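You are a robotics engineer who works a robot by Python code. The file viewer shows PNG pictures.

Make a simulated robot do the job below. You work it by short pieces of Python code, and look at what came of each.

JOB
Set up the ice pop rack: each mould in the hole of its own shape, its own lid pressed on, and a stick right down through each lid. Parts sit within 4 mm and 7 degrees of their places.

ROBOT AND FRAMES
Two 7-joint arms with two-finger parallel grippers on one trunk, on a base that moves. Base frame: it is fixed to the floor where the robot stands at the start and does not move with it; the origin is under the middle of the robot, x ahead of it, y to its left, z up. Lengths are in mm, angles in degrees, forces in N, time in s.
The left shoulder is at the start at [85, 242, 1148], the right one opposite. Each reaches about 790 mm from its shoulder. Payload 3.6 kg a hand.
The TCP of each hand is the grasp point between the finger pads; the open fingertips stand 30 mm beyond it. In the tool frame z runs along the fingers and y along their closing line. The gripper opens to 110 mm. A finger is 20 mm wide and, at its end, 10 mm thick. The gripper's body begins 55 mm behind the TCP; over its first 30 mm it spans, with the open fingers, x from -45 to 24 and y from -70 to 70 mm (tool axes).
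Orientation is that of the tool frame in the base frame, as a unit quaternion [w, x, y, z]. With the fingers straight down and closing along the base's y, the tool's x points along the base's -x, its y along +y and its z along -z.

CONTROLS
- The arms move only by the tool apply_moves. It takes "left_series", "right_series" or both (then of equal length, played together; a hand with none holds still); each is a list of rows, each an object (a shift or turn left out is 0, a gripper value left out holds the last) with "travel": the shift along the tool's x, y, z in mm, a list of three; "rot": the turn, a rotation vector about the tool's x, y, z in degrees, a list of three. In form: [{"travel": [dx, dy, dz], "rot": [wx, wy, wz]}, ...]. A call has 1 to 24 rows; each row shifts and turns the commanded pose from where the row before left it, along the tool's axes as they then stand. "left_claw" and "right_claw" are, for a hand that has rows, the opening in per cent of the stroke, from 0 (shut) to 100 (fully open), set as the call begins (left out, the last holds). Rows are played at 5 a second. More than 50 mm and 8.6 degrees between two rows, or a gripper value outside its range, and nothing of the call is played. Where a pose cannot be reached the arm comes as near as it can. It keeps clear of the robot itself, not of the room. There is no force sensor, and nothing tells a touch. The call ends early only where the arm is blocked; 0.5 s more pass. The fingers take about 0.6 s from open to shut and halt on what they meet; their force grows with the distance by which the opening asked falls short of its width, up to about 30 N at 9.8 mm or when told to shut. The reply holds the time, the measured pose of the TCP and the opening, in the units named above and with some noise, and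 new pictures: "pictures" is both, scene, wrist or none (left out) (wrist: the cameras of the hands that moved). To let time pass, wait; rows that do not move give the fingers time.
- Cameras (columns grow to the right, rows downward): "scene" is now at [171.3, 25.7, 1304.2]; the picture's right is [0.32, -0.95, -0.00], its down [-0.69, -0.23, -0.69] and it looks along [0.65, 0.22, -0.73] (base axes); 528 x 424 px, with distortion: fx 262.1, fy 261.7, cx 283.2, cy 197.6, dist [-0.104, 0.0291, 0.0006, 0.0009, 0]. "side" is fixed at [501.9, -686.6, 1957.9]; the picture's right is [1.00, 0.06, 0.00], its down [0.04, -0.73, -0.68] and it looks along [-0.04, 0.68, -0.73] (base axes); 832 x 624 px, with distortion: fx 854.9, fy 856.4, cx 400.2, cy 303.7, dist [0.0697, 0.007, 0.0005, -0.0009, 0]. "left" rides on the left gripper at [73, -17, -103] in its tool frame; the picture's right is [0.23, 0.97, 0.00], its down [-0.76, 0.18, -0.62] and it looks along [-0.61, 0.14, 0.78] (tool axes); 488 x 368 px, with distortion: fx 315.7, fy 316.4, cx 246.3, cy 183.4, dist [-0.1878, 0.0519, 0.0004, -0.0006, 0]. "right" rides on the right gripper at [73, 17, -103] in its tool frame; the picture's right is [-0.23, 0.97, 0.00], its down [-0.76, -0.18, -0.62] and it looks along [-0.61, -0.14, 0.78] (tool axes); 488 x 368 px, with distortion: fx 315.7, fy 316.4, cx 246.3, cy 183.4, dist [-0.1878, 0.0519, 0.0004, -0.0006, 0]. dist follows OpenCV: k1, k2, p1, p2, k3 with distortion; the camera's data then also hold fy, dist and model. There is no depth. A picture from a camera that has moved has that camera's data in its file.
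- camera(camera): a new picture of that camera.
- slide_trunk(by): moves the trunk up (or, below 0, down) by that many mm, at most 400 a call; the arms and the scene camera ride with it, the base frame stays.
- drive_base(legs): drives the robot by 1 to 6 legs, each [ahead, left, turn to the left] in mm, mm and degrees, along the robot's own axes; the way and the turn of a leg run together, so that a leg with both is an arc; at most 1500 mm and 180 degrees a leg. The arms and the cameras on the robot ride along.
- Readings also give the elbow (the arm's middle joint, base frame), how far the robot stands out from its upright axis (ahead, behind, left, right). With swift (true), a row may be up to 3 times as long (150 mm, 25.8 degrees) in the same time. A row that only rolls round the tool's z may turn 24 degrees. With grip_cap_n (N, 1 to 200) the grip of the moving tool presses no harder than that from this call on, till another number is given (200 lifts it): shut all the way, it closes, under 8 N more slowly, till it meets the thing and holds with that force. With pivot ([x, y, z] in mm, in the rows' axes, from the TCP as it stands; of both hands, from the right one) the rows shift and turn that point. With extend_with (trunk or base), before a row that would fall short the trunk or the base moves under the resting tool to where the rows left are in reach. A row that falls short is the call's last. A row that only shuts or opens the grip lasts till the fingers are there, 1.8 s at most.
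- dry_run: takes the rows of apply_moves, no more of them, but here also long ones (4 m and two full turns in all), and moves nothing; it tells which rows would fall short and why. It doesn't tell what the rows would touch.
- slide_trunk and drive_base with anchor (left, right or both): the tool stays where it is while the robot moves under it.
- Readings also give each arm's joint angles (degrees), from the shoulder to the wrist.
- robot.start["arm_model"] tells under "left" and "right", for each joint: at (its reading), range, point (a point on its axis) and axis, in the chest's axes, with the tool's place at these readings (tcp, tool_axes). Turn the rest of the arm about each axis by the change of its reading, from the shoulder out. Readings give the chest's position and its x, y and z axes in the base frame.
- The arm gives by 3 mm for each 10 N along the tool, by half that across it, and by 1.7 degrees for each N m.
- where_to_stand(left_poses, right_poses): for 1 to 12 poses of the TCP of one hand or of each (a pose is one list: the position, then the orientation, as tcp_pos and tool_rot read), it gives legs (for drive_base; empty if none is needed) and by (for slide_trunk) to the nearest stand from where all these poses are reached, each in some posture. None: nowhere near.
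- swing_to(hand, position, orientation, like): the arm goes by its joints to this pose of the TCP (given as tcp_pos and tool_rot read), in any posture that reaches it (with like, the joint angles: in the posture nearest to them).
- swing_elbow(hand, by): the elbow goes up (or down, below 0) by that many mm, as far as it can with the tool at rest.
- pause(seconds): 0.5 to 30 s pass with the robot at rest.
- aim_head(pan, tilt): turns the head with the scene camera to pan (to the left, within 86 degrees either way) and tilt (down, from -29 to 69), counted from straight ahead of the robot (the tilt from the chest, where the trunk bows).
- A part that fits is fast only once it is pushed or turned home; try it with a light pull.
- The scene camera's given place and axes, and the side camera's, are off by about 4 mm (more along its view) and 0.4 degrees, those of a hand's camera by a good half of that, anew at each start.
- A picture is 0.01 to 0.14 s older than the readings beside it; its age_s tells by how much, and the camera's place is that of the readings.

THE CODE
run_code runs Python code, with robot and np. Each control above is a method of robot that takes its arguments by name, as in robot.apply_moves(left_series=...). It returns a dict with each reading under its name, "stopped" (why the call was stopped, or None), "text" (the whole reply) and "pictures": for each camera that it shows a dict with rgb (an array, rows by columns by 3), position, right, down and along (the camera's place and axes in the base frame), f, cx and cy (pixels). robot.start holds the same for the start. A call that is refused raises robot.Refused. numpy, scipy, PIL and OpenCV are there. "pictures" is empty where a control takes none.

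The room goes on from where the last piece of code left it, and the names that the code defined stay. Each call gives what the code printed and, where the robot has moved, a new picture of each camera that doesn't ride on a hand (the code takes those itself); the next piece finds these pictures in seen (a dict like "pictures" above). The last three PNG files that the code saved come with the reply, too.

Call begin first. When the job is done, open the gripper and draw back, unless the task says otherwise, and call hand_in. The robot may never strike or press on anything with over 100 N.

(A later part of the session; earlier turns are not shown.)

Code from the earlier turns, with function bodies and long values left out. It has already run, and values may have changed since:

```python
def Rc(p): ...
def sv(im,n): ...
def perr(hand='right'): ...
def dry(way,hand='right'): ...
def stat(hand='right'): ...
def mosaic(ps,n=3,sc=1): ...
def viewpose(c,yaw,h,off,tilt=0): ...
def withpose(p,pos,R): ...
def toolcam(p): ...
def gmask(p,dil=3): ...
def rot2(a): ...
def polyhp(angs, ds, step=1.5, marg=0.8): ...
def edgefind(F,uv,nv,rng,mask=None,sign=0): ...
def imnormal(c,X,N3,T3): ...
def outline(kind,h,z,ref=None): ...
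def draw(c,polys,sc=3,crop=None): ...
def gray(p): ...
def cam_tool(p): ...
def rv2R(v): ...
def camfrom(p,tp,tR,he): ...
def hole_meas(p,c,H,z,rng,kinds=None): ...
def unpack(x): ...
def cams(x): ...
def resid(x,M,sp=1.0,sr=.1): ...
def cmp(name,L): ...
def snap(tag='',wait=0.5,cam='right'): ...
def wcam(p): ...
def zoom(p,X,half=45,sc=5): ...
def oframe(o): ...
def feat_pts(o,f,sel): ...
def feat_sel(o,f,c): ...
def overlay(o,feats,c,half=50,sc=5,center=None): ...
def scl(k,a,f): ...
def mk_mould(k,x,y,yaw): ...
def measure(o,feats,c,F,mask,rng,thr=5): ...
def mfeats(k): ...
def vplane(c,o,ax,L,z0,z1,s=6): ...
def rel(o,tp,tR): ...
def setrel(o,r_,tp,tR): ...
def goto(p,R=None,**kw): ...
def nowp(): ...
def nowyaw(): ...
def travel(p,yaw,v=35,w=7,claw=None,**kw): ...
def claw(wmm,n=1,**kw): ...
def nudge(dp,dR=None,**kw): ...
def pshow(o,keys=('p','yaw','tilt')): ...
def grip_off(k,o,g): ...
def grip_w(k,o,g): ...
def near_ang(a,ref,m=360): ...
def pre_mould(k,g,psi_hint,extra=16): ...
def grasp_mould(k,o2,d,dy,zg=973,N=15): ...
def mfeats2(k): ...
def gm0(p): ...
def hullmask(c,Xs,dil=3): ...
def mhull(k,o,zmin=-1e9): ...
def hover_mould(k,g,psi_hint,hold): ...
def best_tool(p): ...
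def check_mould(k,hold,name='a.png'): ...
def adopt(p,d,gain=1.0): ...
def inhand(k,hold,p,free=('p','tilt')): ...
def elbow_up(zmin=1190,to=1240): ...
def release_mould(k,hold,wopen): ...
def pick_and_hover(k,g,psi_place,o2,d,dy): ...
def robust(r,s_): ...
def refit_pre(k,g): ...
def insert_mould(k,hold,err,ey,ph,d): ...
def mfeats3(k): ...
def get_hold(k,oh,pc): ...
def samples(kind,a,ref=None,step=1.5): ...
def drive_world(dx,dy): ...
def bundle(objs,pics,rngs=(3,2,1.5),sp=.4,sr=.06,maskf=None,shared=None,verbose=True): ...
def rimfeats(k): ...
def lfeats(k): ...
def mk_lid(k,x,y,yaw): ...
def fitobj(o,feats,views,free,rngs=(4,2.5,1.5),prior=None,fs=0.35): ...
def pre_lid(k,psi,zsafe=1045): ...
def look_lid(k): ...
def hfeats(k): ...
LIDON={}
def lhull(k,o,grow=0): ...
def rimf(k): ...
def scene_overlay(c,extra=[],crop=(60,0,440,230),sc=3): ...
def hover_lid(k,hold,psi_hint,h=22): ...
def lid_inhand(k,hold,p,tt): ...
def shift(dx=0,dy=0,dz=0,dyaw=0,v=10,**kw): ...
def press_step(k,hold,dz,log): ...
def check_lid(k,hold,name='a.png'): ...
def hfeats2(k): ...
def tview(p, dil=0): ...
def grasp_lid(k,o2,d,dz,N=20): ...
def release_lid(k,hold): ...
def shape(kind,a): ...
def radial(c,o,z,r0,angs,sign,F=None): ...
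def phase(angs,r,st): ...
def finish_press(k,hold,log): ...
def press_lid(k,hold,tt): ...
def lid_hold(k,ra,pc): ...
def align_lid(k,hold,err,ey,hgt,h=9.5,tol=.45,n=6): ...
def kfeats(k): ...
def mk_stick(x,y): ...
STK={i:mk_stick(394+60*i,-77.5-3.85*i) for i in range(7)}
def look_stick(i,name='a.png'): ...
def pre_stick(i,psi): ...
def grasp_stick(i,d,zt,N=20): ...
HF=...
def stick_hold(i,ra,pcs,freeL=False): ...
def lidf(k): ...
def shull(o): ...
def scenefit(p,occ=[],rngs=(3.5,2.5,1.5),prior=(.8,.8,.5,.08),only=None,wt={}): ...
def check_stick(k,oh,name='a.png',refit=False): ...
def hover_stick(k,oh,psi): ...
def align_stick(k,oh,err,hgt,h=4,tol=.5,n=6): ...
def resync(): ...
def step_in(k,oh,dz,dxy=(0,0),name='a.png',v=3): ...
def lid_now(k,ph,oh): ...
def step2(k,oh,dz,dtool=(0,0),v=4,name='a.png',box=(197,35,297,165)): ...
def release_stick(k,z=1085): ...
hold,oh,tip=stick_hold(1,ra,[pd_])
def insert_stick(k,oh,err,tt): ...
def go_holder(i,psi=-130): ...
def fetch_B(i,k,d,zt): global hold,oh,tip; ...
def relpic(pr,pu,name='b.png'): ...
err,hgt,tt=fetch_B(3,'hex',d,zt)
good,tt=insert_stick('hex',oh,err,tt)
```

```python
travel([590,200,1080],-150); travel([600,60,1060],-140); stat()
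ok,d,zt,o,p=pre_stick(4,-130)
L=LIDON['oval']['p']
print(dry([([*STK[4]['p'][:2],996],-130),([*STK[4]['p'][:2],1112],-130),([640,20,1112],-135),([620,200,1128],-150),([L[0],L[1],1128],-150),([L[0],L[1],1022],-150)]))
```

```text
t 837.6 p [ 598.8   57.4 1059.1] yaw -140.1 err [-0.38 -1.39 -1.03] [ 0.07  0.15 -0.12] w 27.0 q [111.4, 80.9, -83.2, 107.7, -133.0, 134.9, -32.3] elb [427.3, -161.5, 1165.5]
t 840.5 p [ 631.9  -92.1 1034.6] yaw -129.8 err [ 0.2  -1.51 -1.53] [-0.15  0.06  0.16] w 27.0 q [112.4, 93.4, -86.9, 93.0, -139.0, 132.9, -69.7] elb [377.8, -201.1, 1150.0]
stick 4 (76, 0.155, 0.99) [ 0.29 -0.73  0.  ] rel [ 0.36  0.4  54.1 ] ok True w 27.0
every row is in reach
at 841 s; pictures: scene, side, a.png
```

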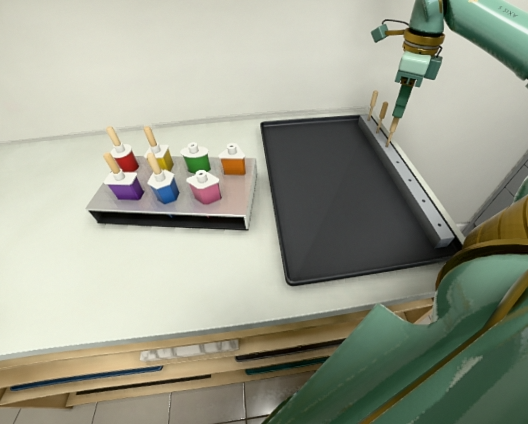

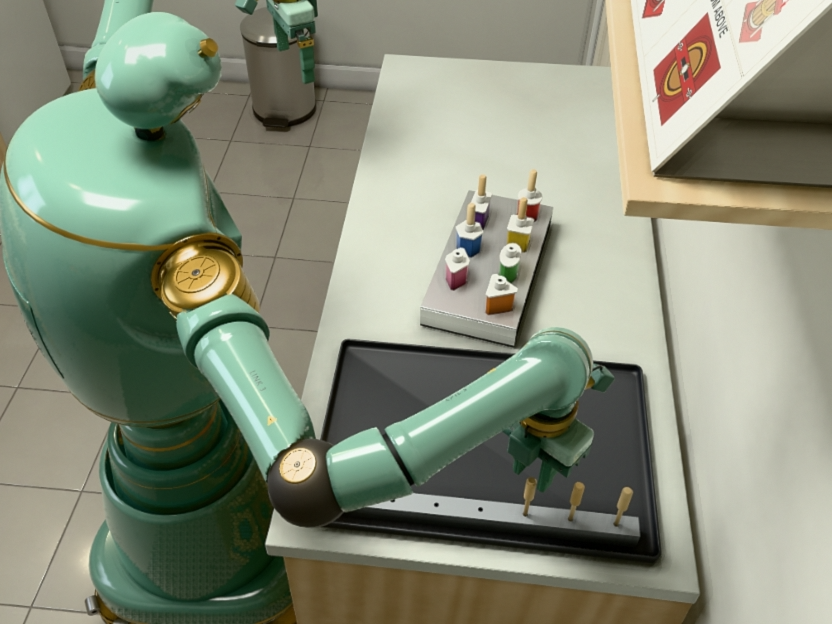

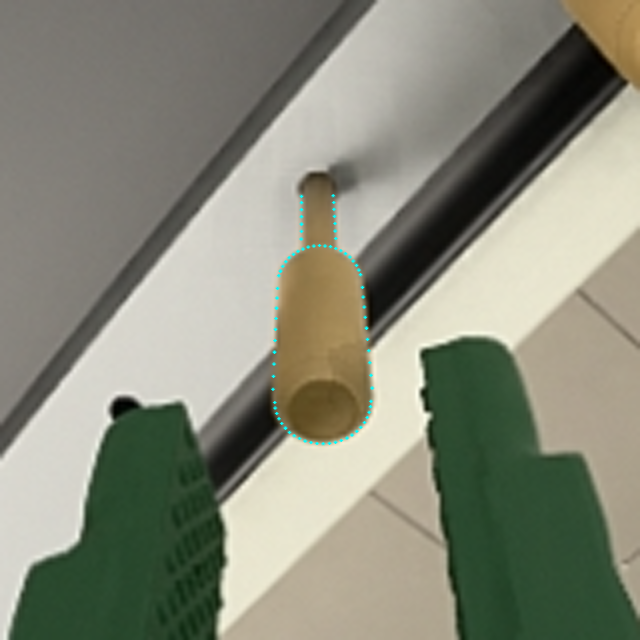

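```python
ra,pa,pb,pm,pc=grasp_stick(4,d,zt)
way=[([640,20,1112],-135),([620,200,1128],-150),([L[0],L[1],1128],-150),([L[0],L[1],1022],-150)]
t_=dry(way); print(t_)
```

```text
stick 4 (71, 0.392, 0.63) [ 1.14 -0.57  0.  ] rel [ 0.59 -0.7  16.4 ] ok True w 27.0
stick 4 (71, 0.257, 0.79) [ 0.69 -0.49  0.  ] rel [-0.35 -0.69 14.89] ok True w 27.0
t 846.1 p [632.8 -92.5 997.3] yaw -129.8 err [ 0.07 -2.13  1.02] [-0.1  -0.05  0.16] w 12.2 q [109.3, 94.7, -90.9, 94.3, -131.9, 121.3, -62.4] elb [366.0, -204.8, 1148.0]
t 850.7 p [ 632.9  -91.  1112.7] yaw -129.8 err [ 0.17 -0.63  0.57] [-0.15  0.06  0.16] w 12.2 q [116.3, 88.1, -78.5, 87.2, -163.6, 162.2, -94.2] elb [394.0, -187.5, 1170.0]
every row is in reach
at 851 s; pictures: scene, side, c.png
```

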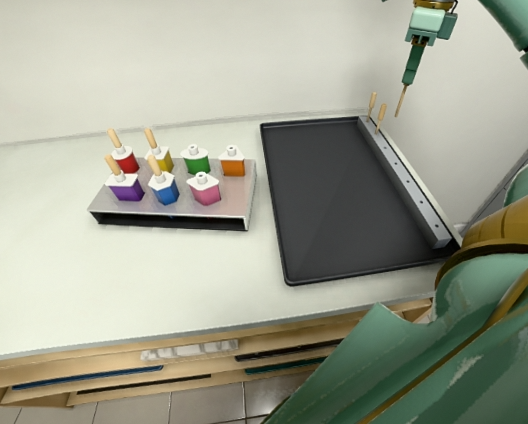

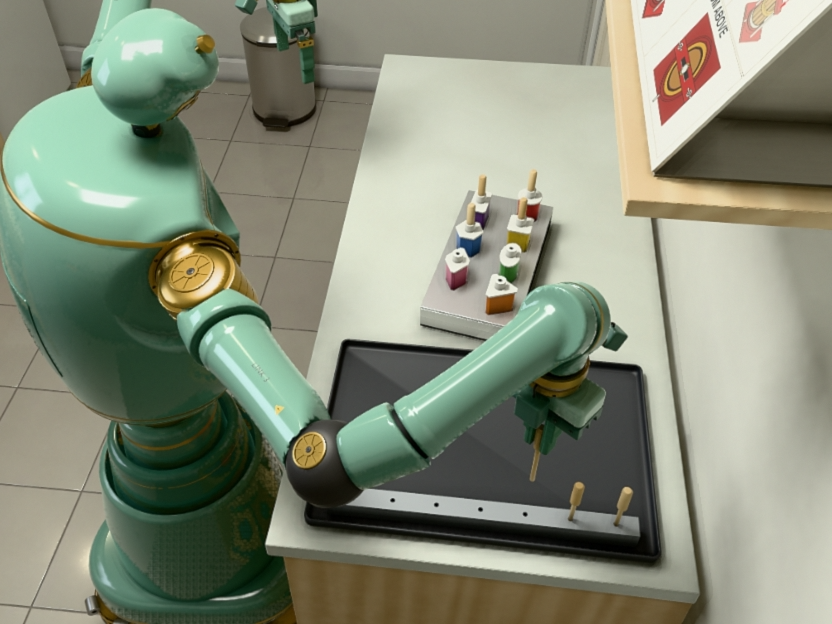

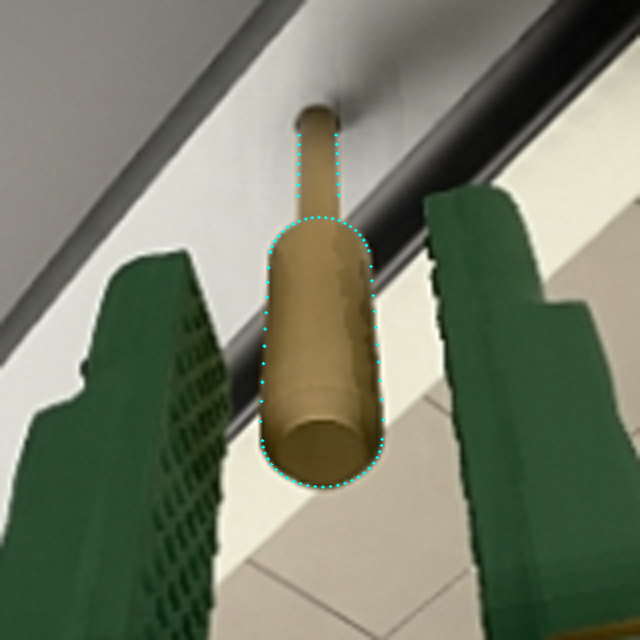

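```python
def carry_A(i,k,ra,psi0=-135,x0=640):
    global oh,hold,tip
    L=LIDON[k]['p']
    way=[([x0,20,1112],psi0),([620,200,1128],-150),([L[0],L[1],1128],-150),([L[0],L[1],1022],-150)]
    t_=dry(way); print(t_); assert t_.startswith('every')
    travel(*way[0]); pd_=snap('stickheld'); stat()
    hold,oh,tip=stick_hold(i,ra,[pd_]); sv(overlay(oh,HF,tview(pd_)[0],80,3),'b.png')
    assert oh['q'][0]>50 and np.abs(tip[:2]).max()<3 and 108<tip[2]<116
    travel(*way[1]); stat()
    t_=dry(way[2:]); print(t_); assert t_.startswith('every')
    err,hgt,q,ph,tt=hover_stick(k,oh,-150)
    return align_stick(k,oh,err,hgt)
err,hgt,tt=carry_A(4,'oval',ra)
```

```text
every row is in reach
t 853.0 p [ 638.3   19.3 1112.5] yaw -134.7 err [-0.88  0.51  0.37] [-0.17 -0.19  0.28] w 12.2 q [119.5, 77.8, -86.7, 92.9, -143.9, 147.0, -58.6] elb [428.7, -151.5, 1195.5]
held (88, 0.263, 0.8) [ 0.01 -0.5  -0.07] tilt [ 0.12 -0.07] zT [-112.] tip [ -0.13  -0.26 111.93]
t 854.7 p [ 619.2  197.9 1127.2] yaw -150.0 err [ 0.02 -0.89 -0.93] [0.11 0.03 0.02] w 12.2 q [117.0, 54.3, -84.0, 91.2, -133.7, 140.9, -15.6] elb [496.7, -47.3, 1217.1]
every row is in reach
t 856.2 p [ 622.4  348.9 1124.6] yaw -150.0 err [-0.59 -1.06  0.64] [0.11 0.03 0.02] w 12.2 q [113.8, 28.3, -80.9, 69.4, -137.2, 139.1, -10.6] elb [514.2, 96.6, 1218.3]
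  lid refit (83, 0.104, 0.96) [-0.01 -0.01  0.  ]
fit [ 0.44  0.09  0.03 -0.02] (275, 0.163, {'sq': 18, 'tri': 101, 'rect': 45, 'oval': 83, 'hex': 28}) err [0.3  0.79] height 21.30 tilt [0.05 0.09] true-now [-0.14 -1.19 -0.7 ]
fit [ 0.73 -0.29 -0.06  0.04] (231, 0.178, {'sq': 20, 'tri': 100, 'rect': 43, 'oval': 40, 'hex': 28}) err [ 0.02 -0.47] height 4.22 tilt [0.1  0.11] true-now [-0.11 -0.82 -0.49]
at 858 s; pictures: scene, side, b.png, a.png
```

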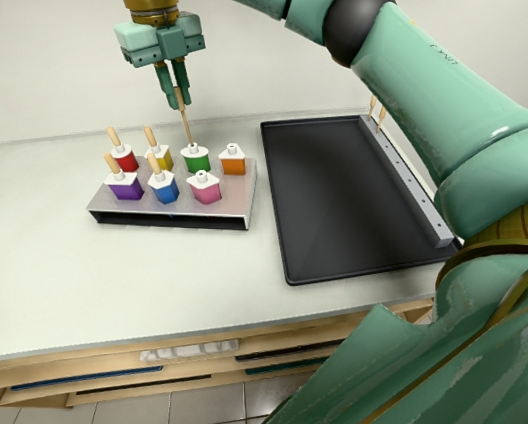

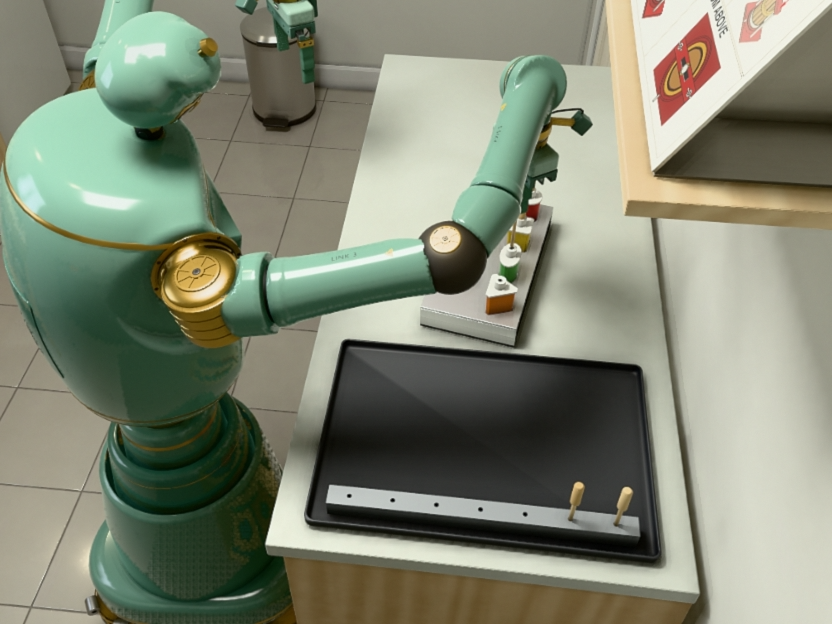

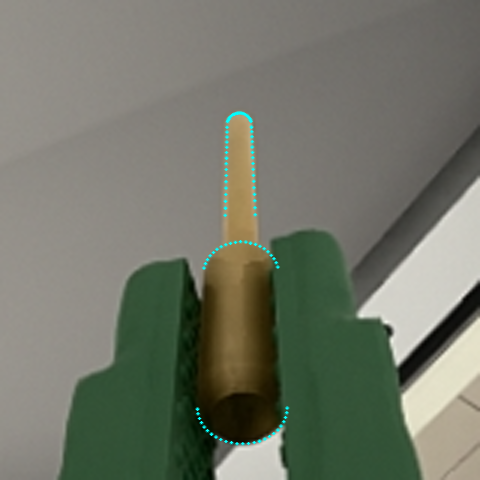

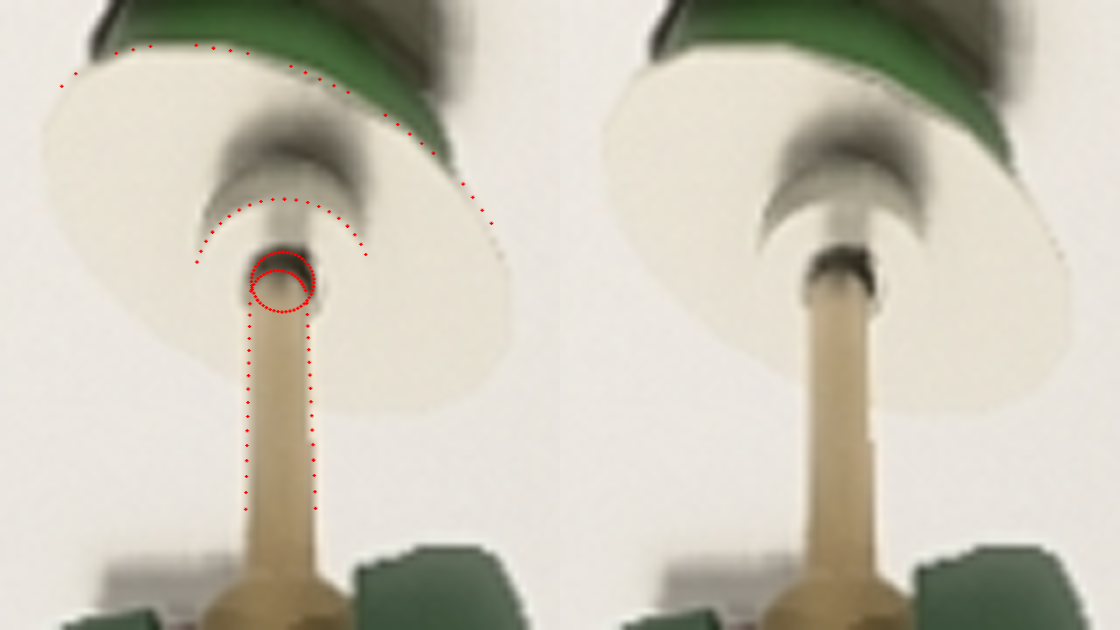

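```python
good,tt=insert_stick('oval',oh,err,tt); print(good)
if good:
    pr,pu=release_stick('oval'); relpic(pr,pu)
```

```text
lid (41, 0.144, 0.93) [0.32 0.31 0.  ] in tool [ 0.44 -0.11  0.  ] tcp-hole(tool) [ 0.95  0.24 -0.  ] z 1098.07 dz 0.03 (168, 0.147)
t 859.5 p [ 623.5  350.5 1098.5] yaw -149.9 err [ 0.2  -0.02 -0.16] [0.22 0.06 0.13] w 12.2 q [110.3, 29.2, -79.6, 71.8, -137.5, 136.3, -7.7] elb [520.8, 93.7, 1202.0]
 lid (38, 0.224, 0.89) [-0.22  0.06  0.  ] in tool [-0.16 -0.17  0.  ] tcp-hole(tool) [-0.36  0.73 -0.  ] z 1092.44 dz 0.40 (194, 0.287)
t 860.9 p [ 622.3  349.  1092. ] yaw -149.9 err [-0.58 -1.1  -0.66] [0.22 0.06 0.13] w 12.2 q [109.4, 29.8, -79.3, 73.0, -137.5, 135.7, -6.8] elb [519.2, 90.6, 1197.7]
 lid (40, 0.235, 0.75) [-0.04 -0.37  0.  ] in tool [-0.22  0.3  -0.  ] tcp-hole(tool) [-0.39  1.27 -0.01] z 1075.14 dz -0.90 (157, 0.202)
t 862.5 p [ 623.1  349.2 1074.9] yaw -149.9 err [ 0.1  -1.12 -1.76] [0.22 0.06 0.13] w 12.2 q [107.2, 30.3, -78.7, 74.2, -137.7, 133.9, -5.2] elb [518.5, 90.1, 1188.5]
 lid (36, 0.347, 0.61) [ 0.05 -0.1   0.  ] in tool [-0.    0.12 -0.  ] tcp-hole(tool) [ 0.22  0.48 -0.  ] z 1055.65 dz -0.39 (198, 0.217)
t 864.7 p [ 622.4  349.3 1055.9] yaw -149.9 err [-0.57 -1.54 -0.76] [0.22 0.06 0.13] w 12.2 q [104.6, 30.8, -78.0, 75.6, -138.0, 131.7, -3.3] elb [520.8, 87.5, 1178.1]
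 lid (25, 0.276, 0.8) [0.76 0.3  0.  ] in tool [ 0.81  0.13 -0.  ] tcp-hole(tool) [ 0.46  0.87 -0.  ] z 1037.31 dz 0.18 (194, 0.214)
t 866.4 p [ 622.7  350.  1037.4] yaw -149.9 err [-0.16 -0.76 -0.35] [0.22 0.06 0.13] w 12.2 q [102.1, 31.3, -77.6, 76.7, -138.3, 129.6, -1.7] elb [523.4, 83.4, 1162.3]
 lid (29, 0.245, 0.83) [1.   0.88 0.  ] in tool [ 1.31 -0.25  0.  ] tcp-hole(tool) [ 1.24  0.41 -0.  ] z 1031.19 dz 1.06 (193, 0.339)
t 868.1 p [ 624.3  350.  1031.2] yaw -149.9 err [ 1.44 -0.76  0.45] [0.22 0.06 0.13] w 12.2 q [101.2, 31.3, -77.4, 76.9, -138.4, 128.8, -1.2] elb [522.6, 83.7, 1158.0]
 lid (21, 0.514, 0.52) [-0.16  0.19  0.  ] in tool [-0.04 -0.24  0.  ] tcp-hole(tool) [ 0.36  0.58 -0.  ] z 1028.11 dz 1.98 (207, 0.205)
t 869.3 p [ 623.   349.3 1027.9] yaw -149.9 err [ 0.14 -1.46  1.15] [ 0.14 -0.08  0.13] w 12.2 q [100.9, 31.4, -77.4, 77.2, -138.5, 128.5, -0.9] elb [524.5, 82.2, 1156.0]
 lid (19, 0.367, 0.63) [-0.36 -0.17  0.  ] in tool [-0.4  -0.03 -0.  ] tcp-hole(tool) [ 0.23  0.52 -0.  ] z 1028.10 dz 3.97 (208, 0.225)
t 870.2 p [ 623.9  348.8 1028.1] yaw -149.9 err [ 1.04 -1.96  3.35] [ 0.25 -0.05  0.13] w 12.2 q [100.9, 31.4, -77.4, 77.2, -138.5, 128.4, -0.8] elb [523.6, 85.5, 1156.0]
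stop z 1028.10 expected 1029.13 force 13
True
t 874.7 p [ 622.9  350.1 1085.4] yaw -149.9 err [ 0.04 -0.66 -0.22] [0.08 0.14 0.13] w 26.9 q [109.1, 30.0, -80.2, 73.4, -136.1, 133.9, -5.4] elb [520.0, 91.8, 1196.1]
at 875 s; pictures: scene, side, a.png, b.png
```

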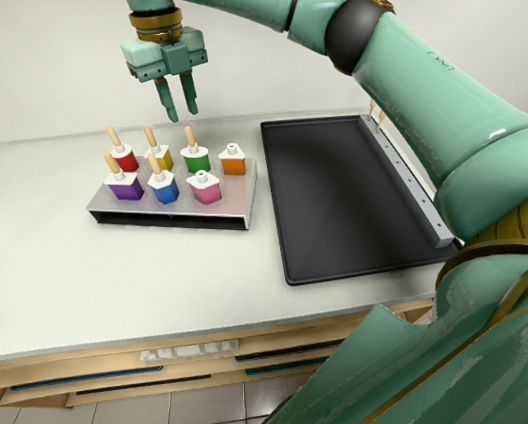

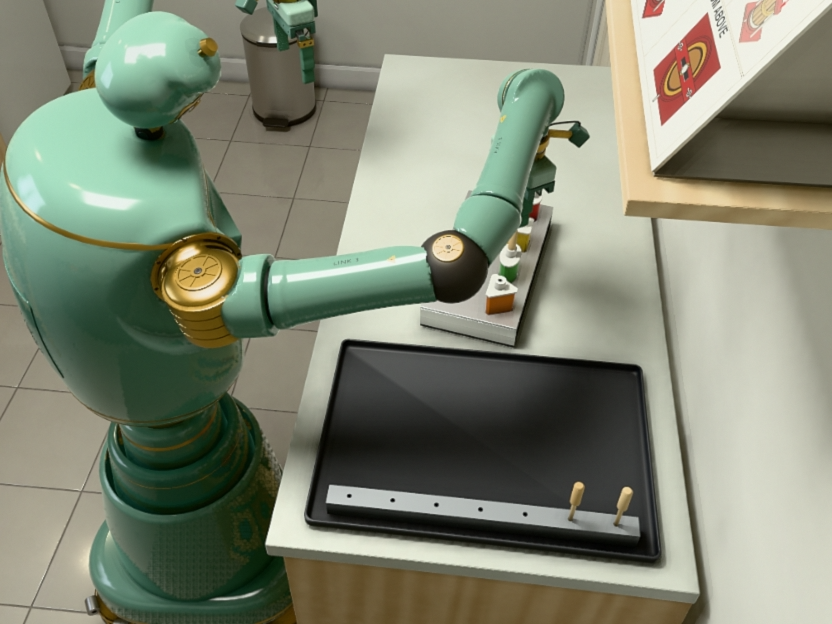

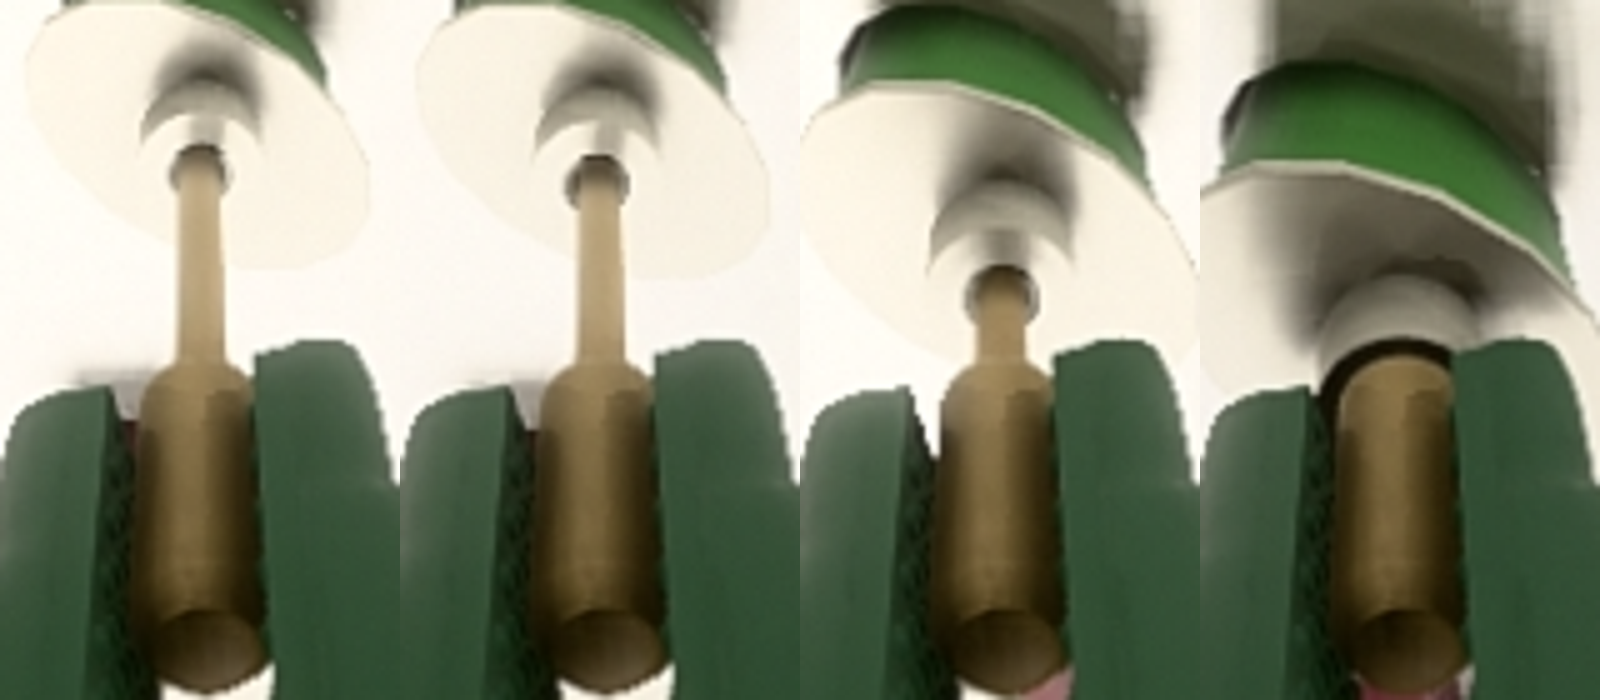

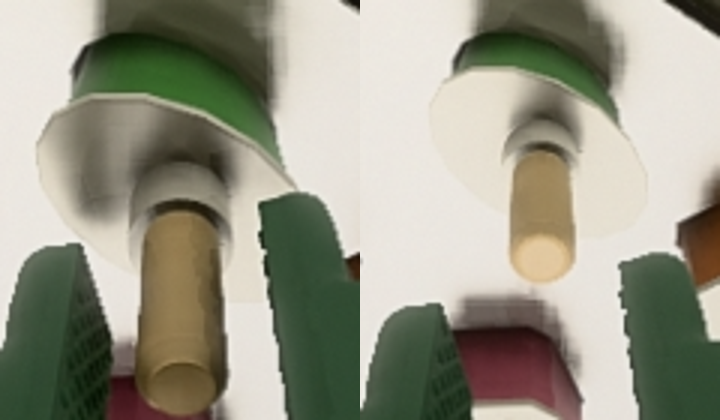

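```python
def go_holder_A(i,psi):
    way=[([610,200,1080],-150),([630,40,1060],psi-10),([630,40,1075],psi-10),([*STK[i]['p'][:2],1075],psi),([*STK[i]['p'][:2],996],psi),([*STK[i]['p'][:2],1112],psi),([660,20,1112],psi-10)]
    t_=dry(way); print(t_); assert t_.startswith('every')
    for p_,y_ in way[:2]: travel(p_,y_); stat()
    return pre_stick(i,psi)
ok,d,zt,o,p=go_holder_A(5,-115)
```

```text
every row is in reach
t 876.2 p [ 607.4  198.3 1081.4] yaw -149.9 err [-1.89 -1.31  0.78] [0.22 0.06 0.13] w 26.9 q [109.9, 57.2, -80.3, 98.3, -132.6, 135.4, -8.3] elb [499.5, -57.2, 1185.0]
t 877.9 p [ 629.    38.9 1062.1] yaw -124.8 err [-0.29 -0.71  1.48] [-0.05  0.1   0.18] w 26.9 q [115.9, 79.7, -88.8, 99.7, -134.2, 134.2, -54.3] elb [428.2, -158.1, 1171.2]
t 880.7 p [ 690.2  -93.3 1037.9] yaw -115.1 err [-0.98 -0.21  1.28] [-0.35 -0.09 -0.07] w 26.9 q [115.6, 83.2, -92.4, 75.2, -138.0, 128.8, -89.7] elb [417.5, -167.0, 1162.5]
stick 5 (77, 0.19, 0.99) [ 1.03 -1.13  0.  ] rel [-0.81  1.63 55.34] ok True w 26.9
at 881 s; pictures: scene, side, a.png
```

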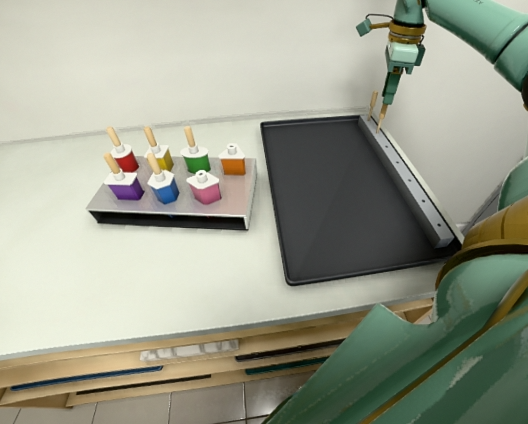

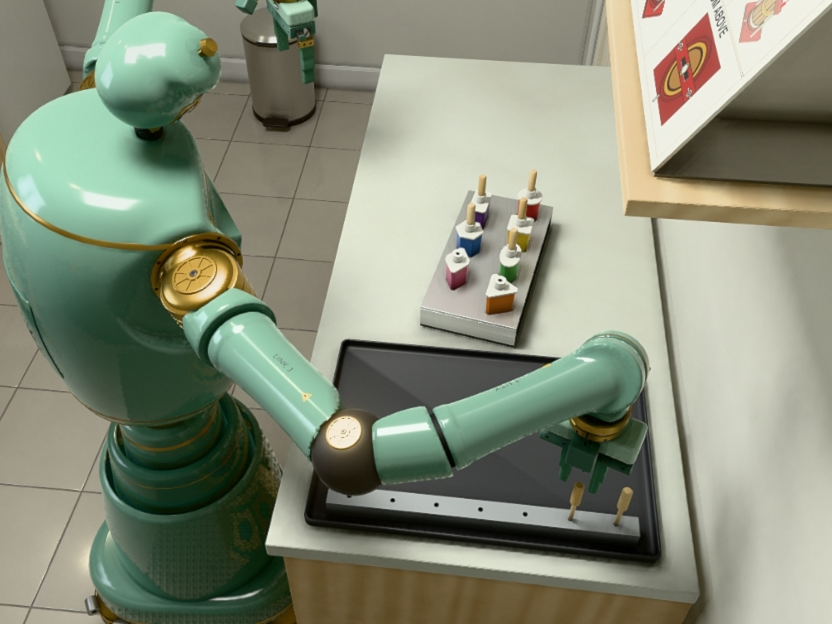

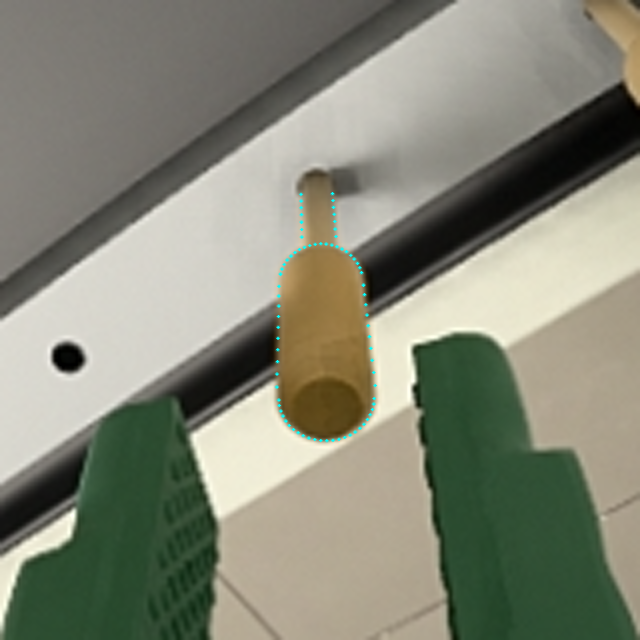

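```python
ra,pa,pb,pm,pc=grasp_stick(5,d,zt)
err,hgt,tt=carry_A(5,'dia',ra,-120,670)
```

```text
stick 5 (75, 0.479, 0.56) [ 1.53 -1.3   0.  ] rel [ 0.92 -0.76 15.63] ok True w 26.9
stick 5 (73, 0.252, 0.64) [ 0.96 -1.52  0.  ] rel [-1.01 -0.2  14.28] ok True w 26.9
t 886.1 p [691.5 -94.5 995.7] yaw -114.9 err [-1.3  -0.56  0.16] [-0.35 -0.09  0.09] w 11.9 q [109.1, 84.2, -92.6, 76.1, -130.9, 118.4, -83.5] elb [412.2, -171.6, 1157.5]
t 890.4 p [ 692.8  -93.3 1112.6] yaw -114.9 err [-0.    0.64 -0.02] [-0.35 -0.09  0.09] w 11.9 q [128.5, 77.9, -95.6, 68.0, -153.5, 148.0, -106.3] elb [430.2, -151.6, 1193.2]
every row is in reach
t 892.1 p [ 668.8   19.  1113.1] yaw -120.0 err [-0.49 -0.61  0.48] [-0.31  0.08  0.  ] w 11.9 q [125.6, 73.4, -95.5, 84.0, -140.2, 141.9, -74.5] elb [446.8, -136.7, 1203.6]
held (84, 0.348, 0.76) [-0.49 -0.46 -0.64] tilt [ 0.08 -0.08] zT [-112.] tip [ -0.65  -0.3  111.35]
t 893.7 p [ 621.2  196.8 1128.9] yaw -149.9 err [ 1.91 -2.81  0.28] [-0.05 -0.25  0.13] w 11.9 q [116.7, 54.3, -82.9, 91.3, -135.2, 142.2, -16.6] elb [495.1, -44.3, 1215.7]
every row is in reach
t 895.2 p [ 535.6  334.  1124.4] yaw -149.9 err [-0.45  0.08  0.53] [-0.08 -0.14  0.13] w 11.9 q [110.2, 34.6, -76.3, 94.0, -133.4, 139.9, 8.0] elb [513.3, 62.3, 1214.6]
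  lid refit (99, 0.162, 0.94) [-0.01  0.    0.  ]
fit [1.08 0.08 0.27 0.01] (155, 0.109, {'tri': 39, 'dia': 99, 'hex': 17}) err [ 0.2  -0.31] height 22.29 tilt [-0.13 -0.09] true-now [-0.44  0.35  0.29]
fit [ 0.68  0.14 -0.45  0.01] (134, 0.192, {'tri': 59, 'dia': 57, 'hex': 18}) err [-0.85  0.73] height 4.51 tilt [-0.14 -0.08] true-now [ 0.44 -0.37  0.8 ]
fit [ 0.56  0.23 -0.51 -0.01] (135, 0.185, {'tri': 58, 'dia': 57, 'hex': 20}) err [-0.37  0.15] height 2.72 tilt [-0.15 -0.1 ] true-now [ 0.52 -0.28  0.32]
at 898 s; pictures: scene, side, c.png, b.png, a.png
```

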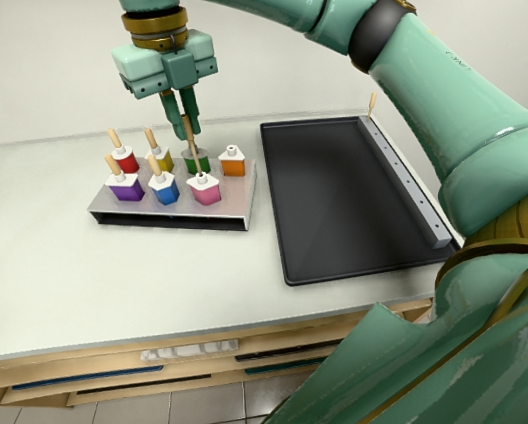

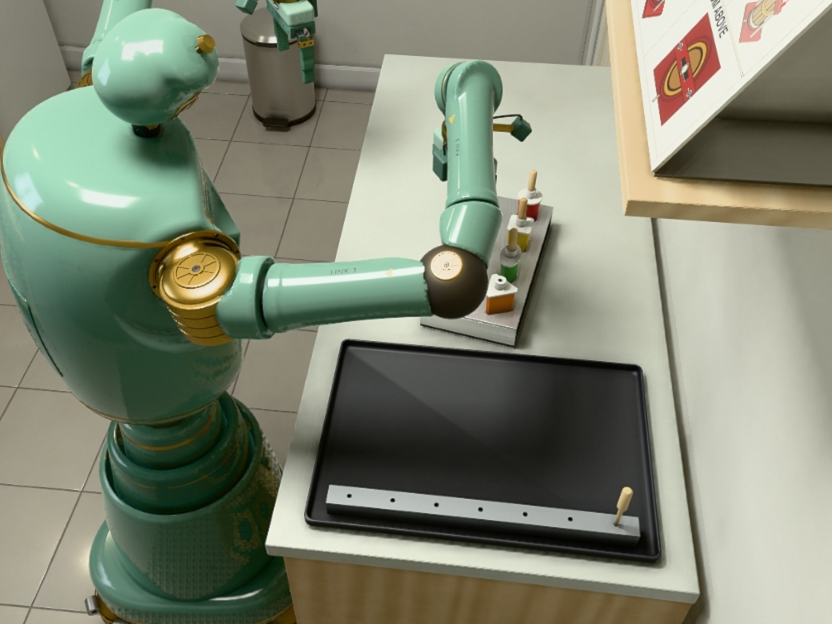

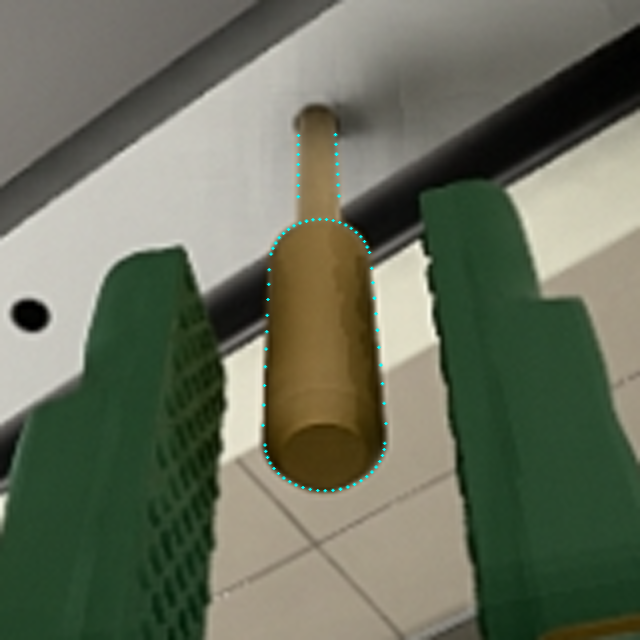

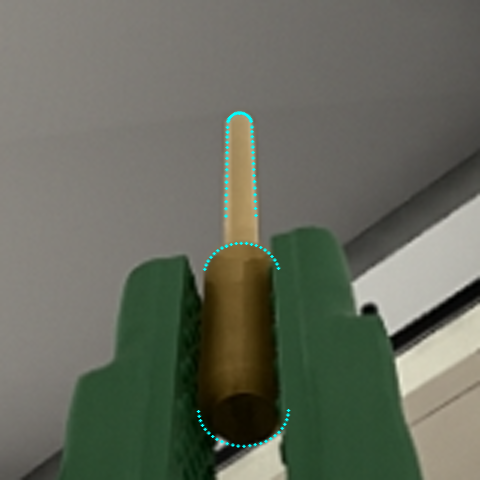

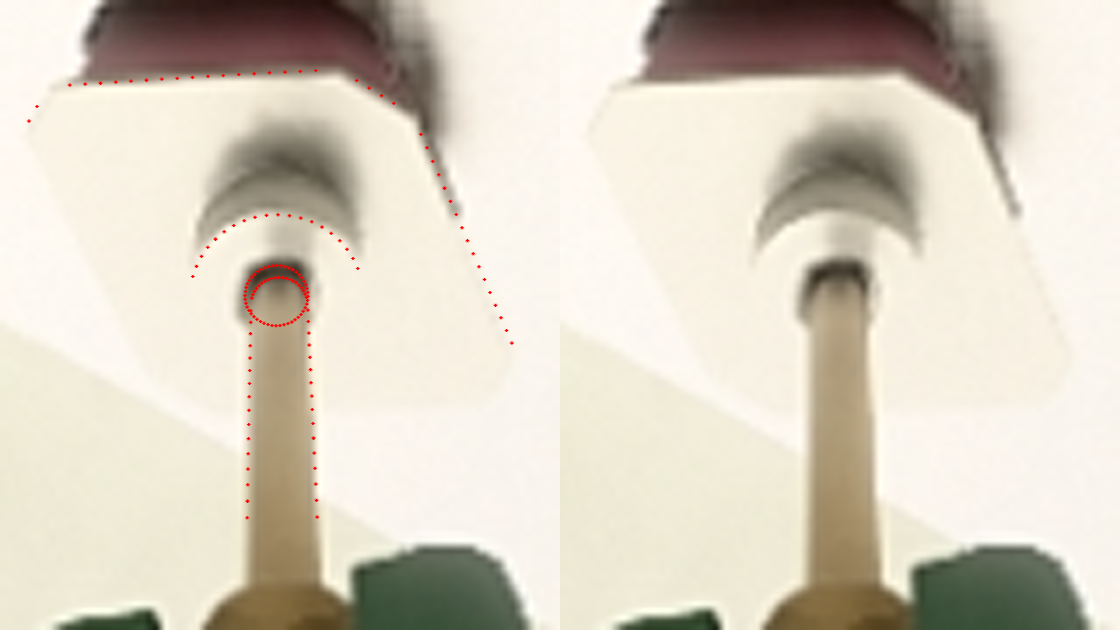

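```python
good,tt=insert_stick('dia',oh,err,tt); print(good)
if good:
    pr,pu=release_stick('dia'); relpic(pr,pu)
```

```text
lid (57, 0.276, 0.77) [-0.14 -0.08  0.  ] in tool [-0.16  0.   -0.  ] tcp-hole(tool) [0.41 0.73 0.  ] z 1095.50 dz -0.48 (80, 0.111)
t 899.5 p [ 536.   332.8 1096.8] yaw -149.9 err [ 0.53 -1.4   0.52] [-0.11 -0.03  0.13] w 11.9 q [107.5, 35.7, -75.6, 96.7, -134.0, 137.8, 10.4] elb [518.1, 59.8, 1195.7]
 lid (57, 0.322, 0.82) [-0.21  0.14  0.  ] in tool [-0.11 -0.23 -0.  ] tcp-hole(tool) [ 0.85 -0.27  0.  ] z 1090.11 dz 0.13 (82, 0.133)
t 900.9 p [ 534.7  334.1 1091. ] yaw -149.9 err [-0.73 -0.26  0.72] [ 0.03 -0.11  0.13] w 11.9 q [106.7, 35.7, -75.5, 97.1, -134.2, 137.1, 11.0] elb [522.3, 56.3, 1191.1]
 lid (57, 0.354, 0.84) [-0.91 -0.12  0.  ] in tool [-0.84 -0.35 -0.  ] tcp-hole(tool) [-0.1   0.59 -0.  ] z 1074.75 dz 0.77 (86, 0.209)
t 902.5 p [ 535.1  333.4 1075.1] yaw -149.9 err [-0.37 -0.47  0.82] [ 0.03 -0.11  0.13] w 11.9 q [104.4, 36.4, -75.2, 98.6, -134.6, 135.5, 12.5] elb [520.2, 57.8, 1178.3]
 lid (50, 0.527, 0.52) [0.29 0.59 0.  ] in tool [ 0.54 -0.37  0.  ] tcp-hole(tool) [1.54 0.07 0.  ] z 1054.93 dz 0.95 (107, 0.202)
t 904.3 p [ 536.   333.6 1055.1] yaw -149.9 err [ 0.26 -0.52  0.82] [ 0.03 -0.11  0.13] w 11.9 q [101.7, 36.6, -75.2, 99.4, -135.4, 133.2, 13.9] elb [522.4, 53.3, 1168.4]
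 lid (41, 0.227, 0.8) [-0.07  0.29  0.  ] in tool [ 0.08 -0.29 -0.  ] tcp-hole(tool) [-0.19  0.71  0.  ] z 1036.97 dz 0.41 (103, 0.252)
t 906.1 p [ 534.3  332.7 1037. ] yaw -149.9 err [-1.02 -0.9   0.15] [ 0.03 -0.11  0.13] w 11.9 q [99.2, 37.2, -75.1, 100.8, -136.0, 131.3, 15.5] elb [520.5, 51.6, 1157.5]
 lid (39, 0.153, 0.67) [-0.13 -0.05  0.  ] in tool [-0.13 -0.03 -0.  ] tcp-hole(tool) [-0.51  1.05 -0.  ] z 1028.66 dz -0.90 (105, 0.187)
t 907.8 p [ 534.1  332.  1029.1] yaw -149.9 err [-1.22 -1.6  -0.75] [ 0.03 -0.11  0.13] w 11.9 q [98.1, 37.4, -75.2, 101.2, -136.3, 130.5, 16.1] elb [523.6, 50.8, 1152.1]
 lid (39, 0.205, 0.67) [-0.28  0.82  0.  ] in tool [ 0.17 -0.85 -0.  ] tcp-hole(tool) [-0.18  0.05 -0.  ] z 1028.65 dz 3.10 (107, 0.258)
t 909.0 p [ 534.9  333.3 1029.1] yaw -150.0 err [-0.42 -0.3   3.25] [ 0.09 -0.33  0.02] w 11.9 q [97.9, 37.4, -75.1, 101.4, -136.5, 130.2, 16.3] elb [522.4, 52.1, 1149.3]
 lid (41, 0.211, 0.61) [-0.19  0.91  0.  ] in tool [ 0.29 -0.89  0.  ] tcp-hole(tool) [-0.13  0.04 -0.  ] z 1028.61 dz 5.05 (108, 0.218)
t 910.2 p [ 534.9  333.3 1029.1] yaw -149.9 err [-0.42 -0.3   5.25] [ 0.09 -0.33  0.13] w 11.9 q [97.9, 37.4, -75.1, 101.3, -136.6, 130.1, 16.4] elb [522.4, 52.1, 1149.3]
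stop z 1028.61 expected 1028.56 force 17
True
t 915.3 p [ 535.   332.  1085.2] yaw -150.0 err [-0.32 -1.6  -0.1 ] [-0.08 -0.14  0.02] w 26.9 q [106.6, 36.3, -76.2, 97.9, -133.1, 135.6, 12.2] elb [520.1, 56.1, 1187.8]
at 915 s; pictures: scene, side, a.png, b.png
```

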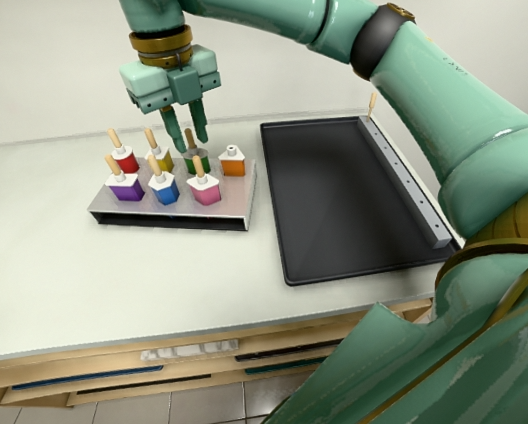

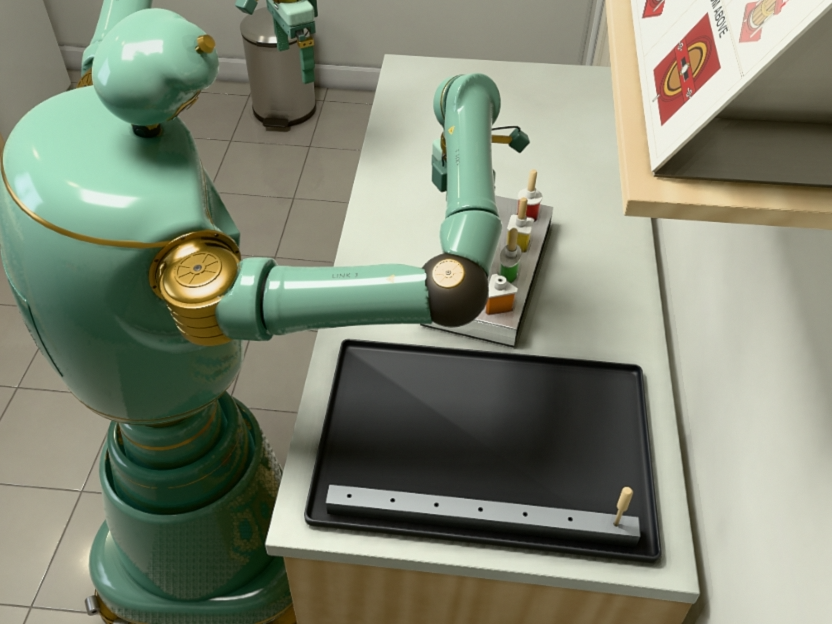

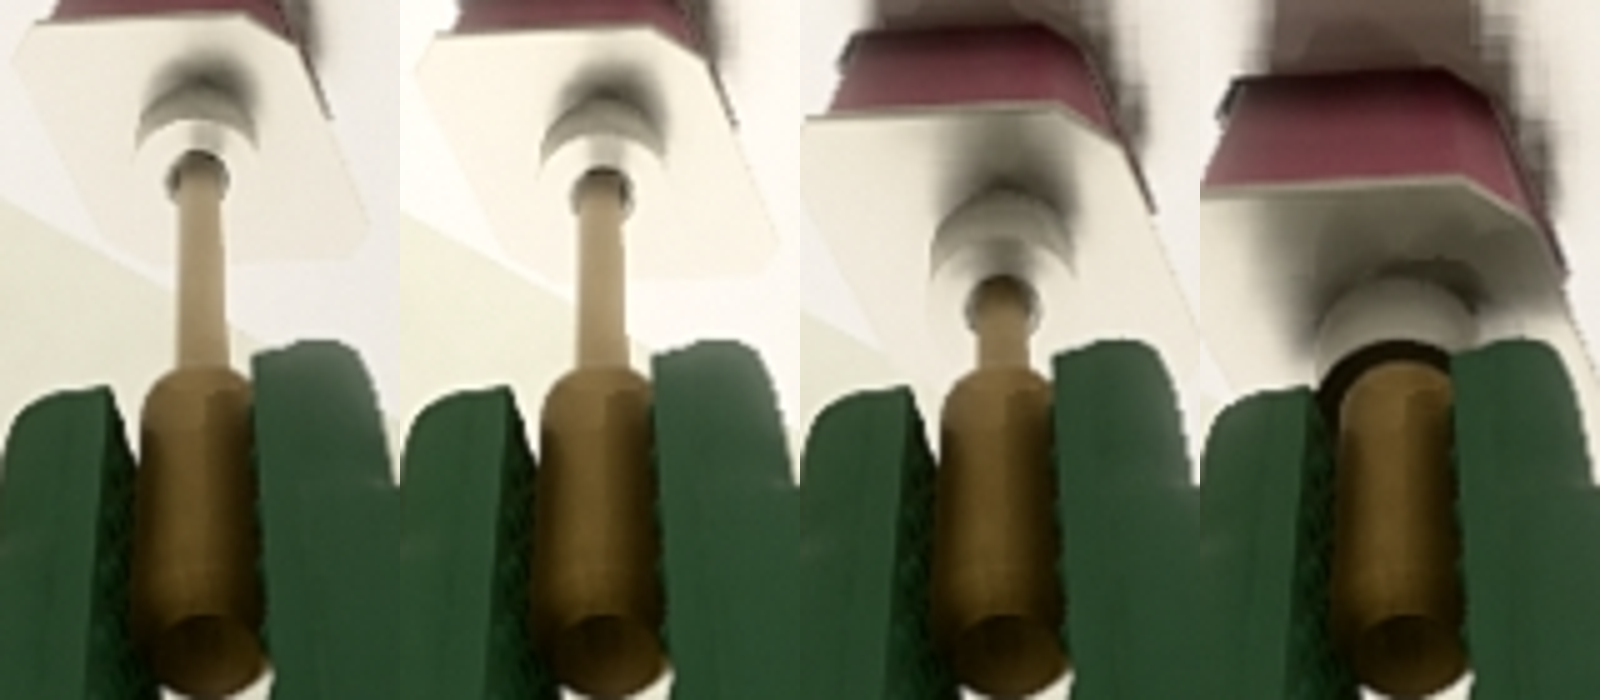

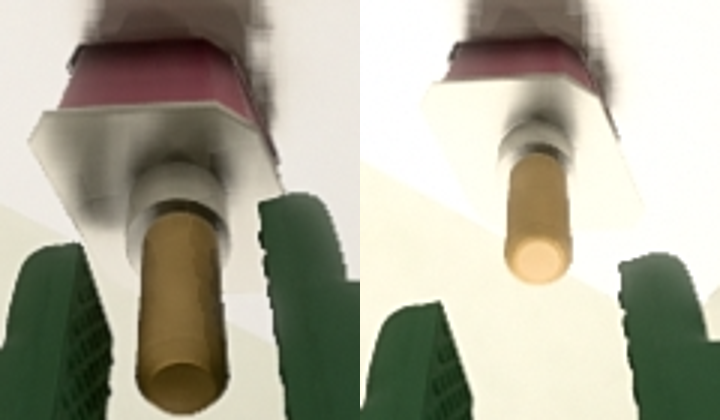

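```python
ok,d,zt,o,p=go_holder_A(6,-95)
```

```text
every row is in reach
t 916.8 p [ 608.2  198.1 1080.3] yaw -149.7 err [-0.57 -1.79  0.  ] [0.08 0.14 0.27] w 26.9 q [108.3, 57.3, -80.1, 98.4, -132.8, 134.3, -7.8] elb [495.5, -56.0, 1188.2]
t 918.6 p [ 628.6   39.5 1060. ] yaw -104.5 err [-0.17 -0.39 -0.3 ] [-0.21  0.27  0.46] w 26.9 q [118.1, 79.7, -91.3, 99.9, -133.4, 133.7, -74.1] elb [428.2, -156.7, 1173.2]
t 921.5 p [ 751.8  -99.1 1037.4] yaw -94.9 err [ 1.63 -2.69  1.1 ] [0.   0.   0.06] w 26.9 q [115.3, 69.8, -95.2, 49.5, -135.2, 124.1, -119.2] elb [464.4, -115.4, 1178.4]
stick 6 (78, 0.141, 0.99) [ 2.21 -1.02  0.  ] rel [-0.36  1.22 55.68] ok True w 26.9
at 922 s; pictures: scene, side, a.png
```

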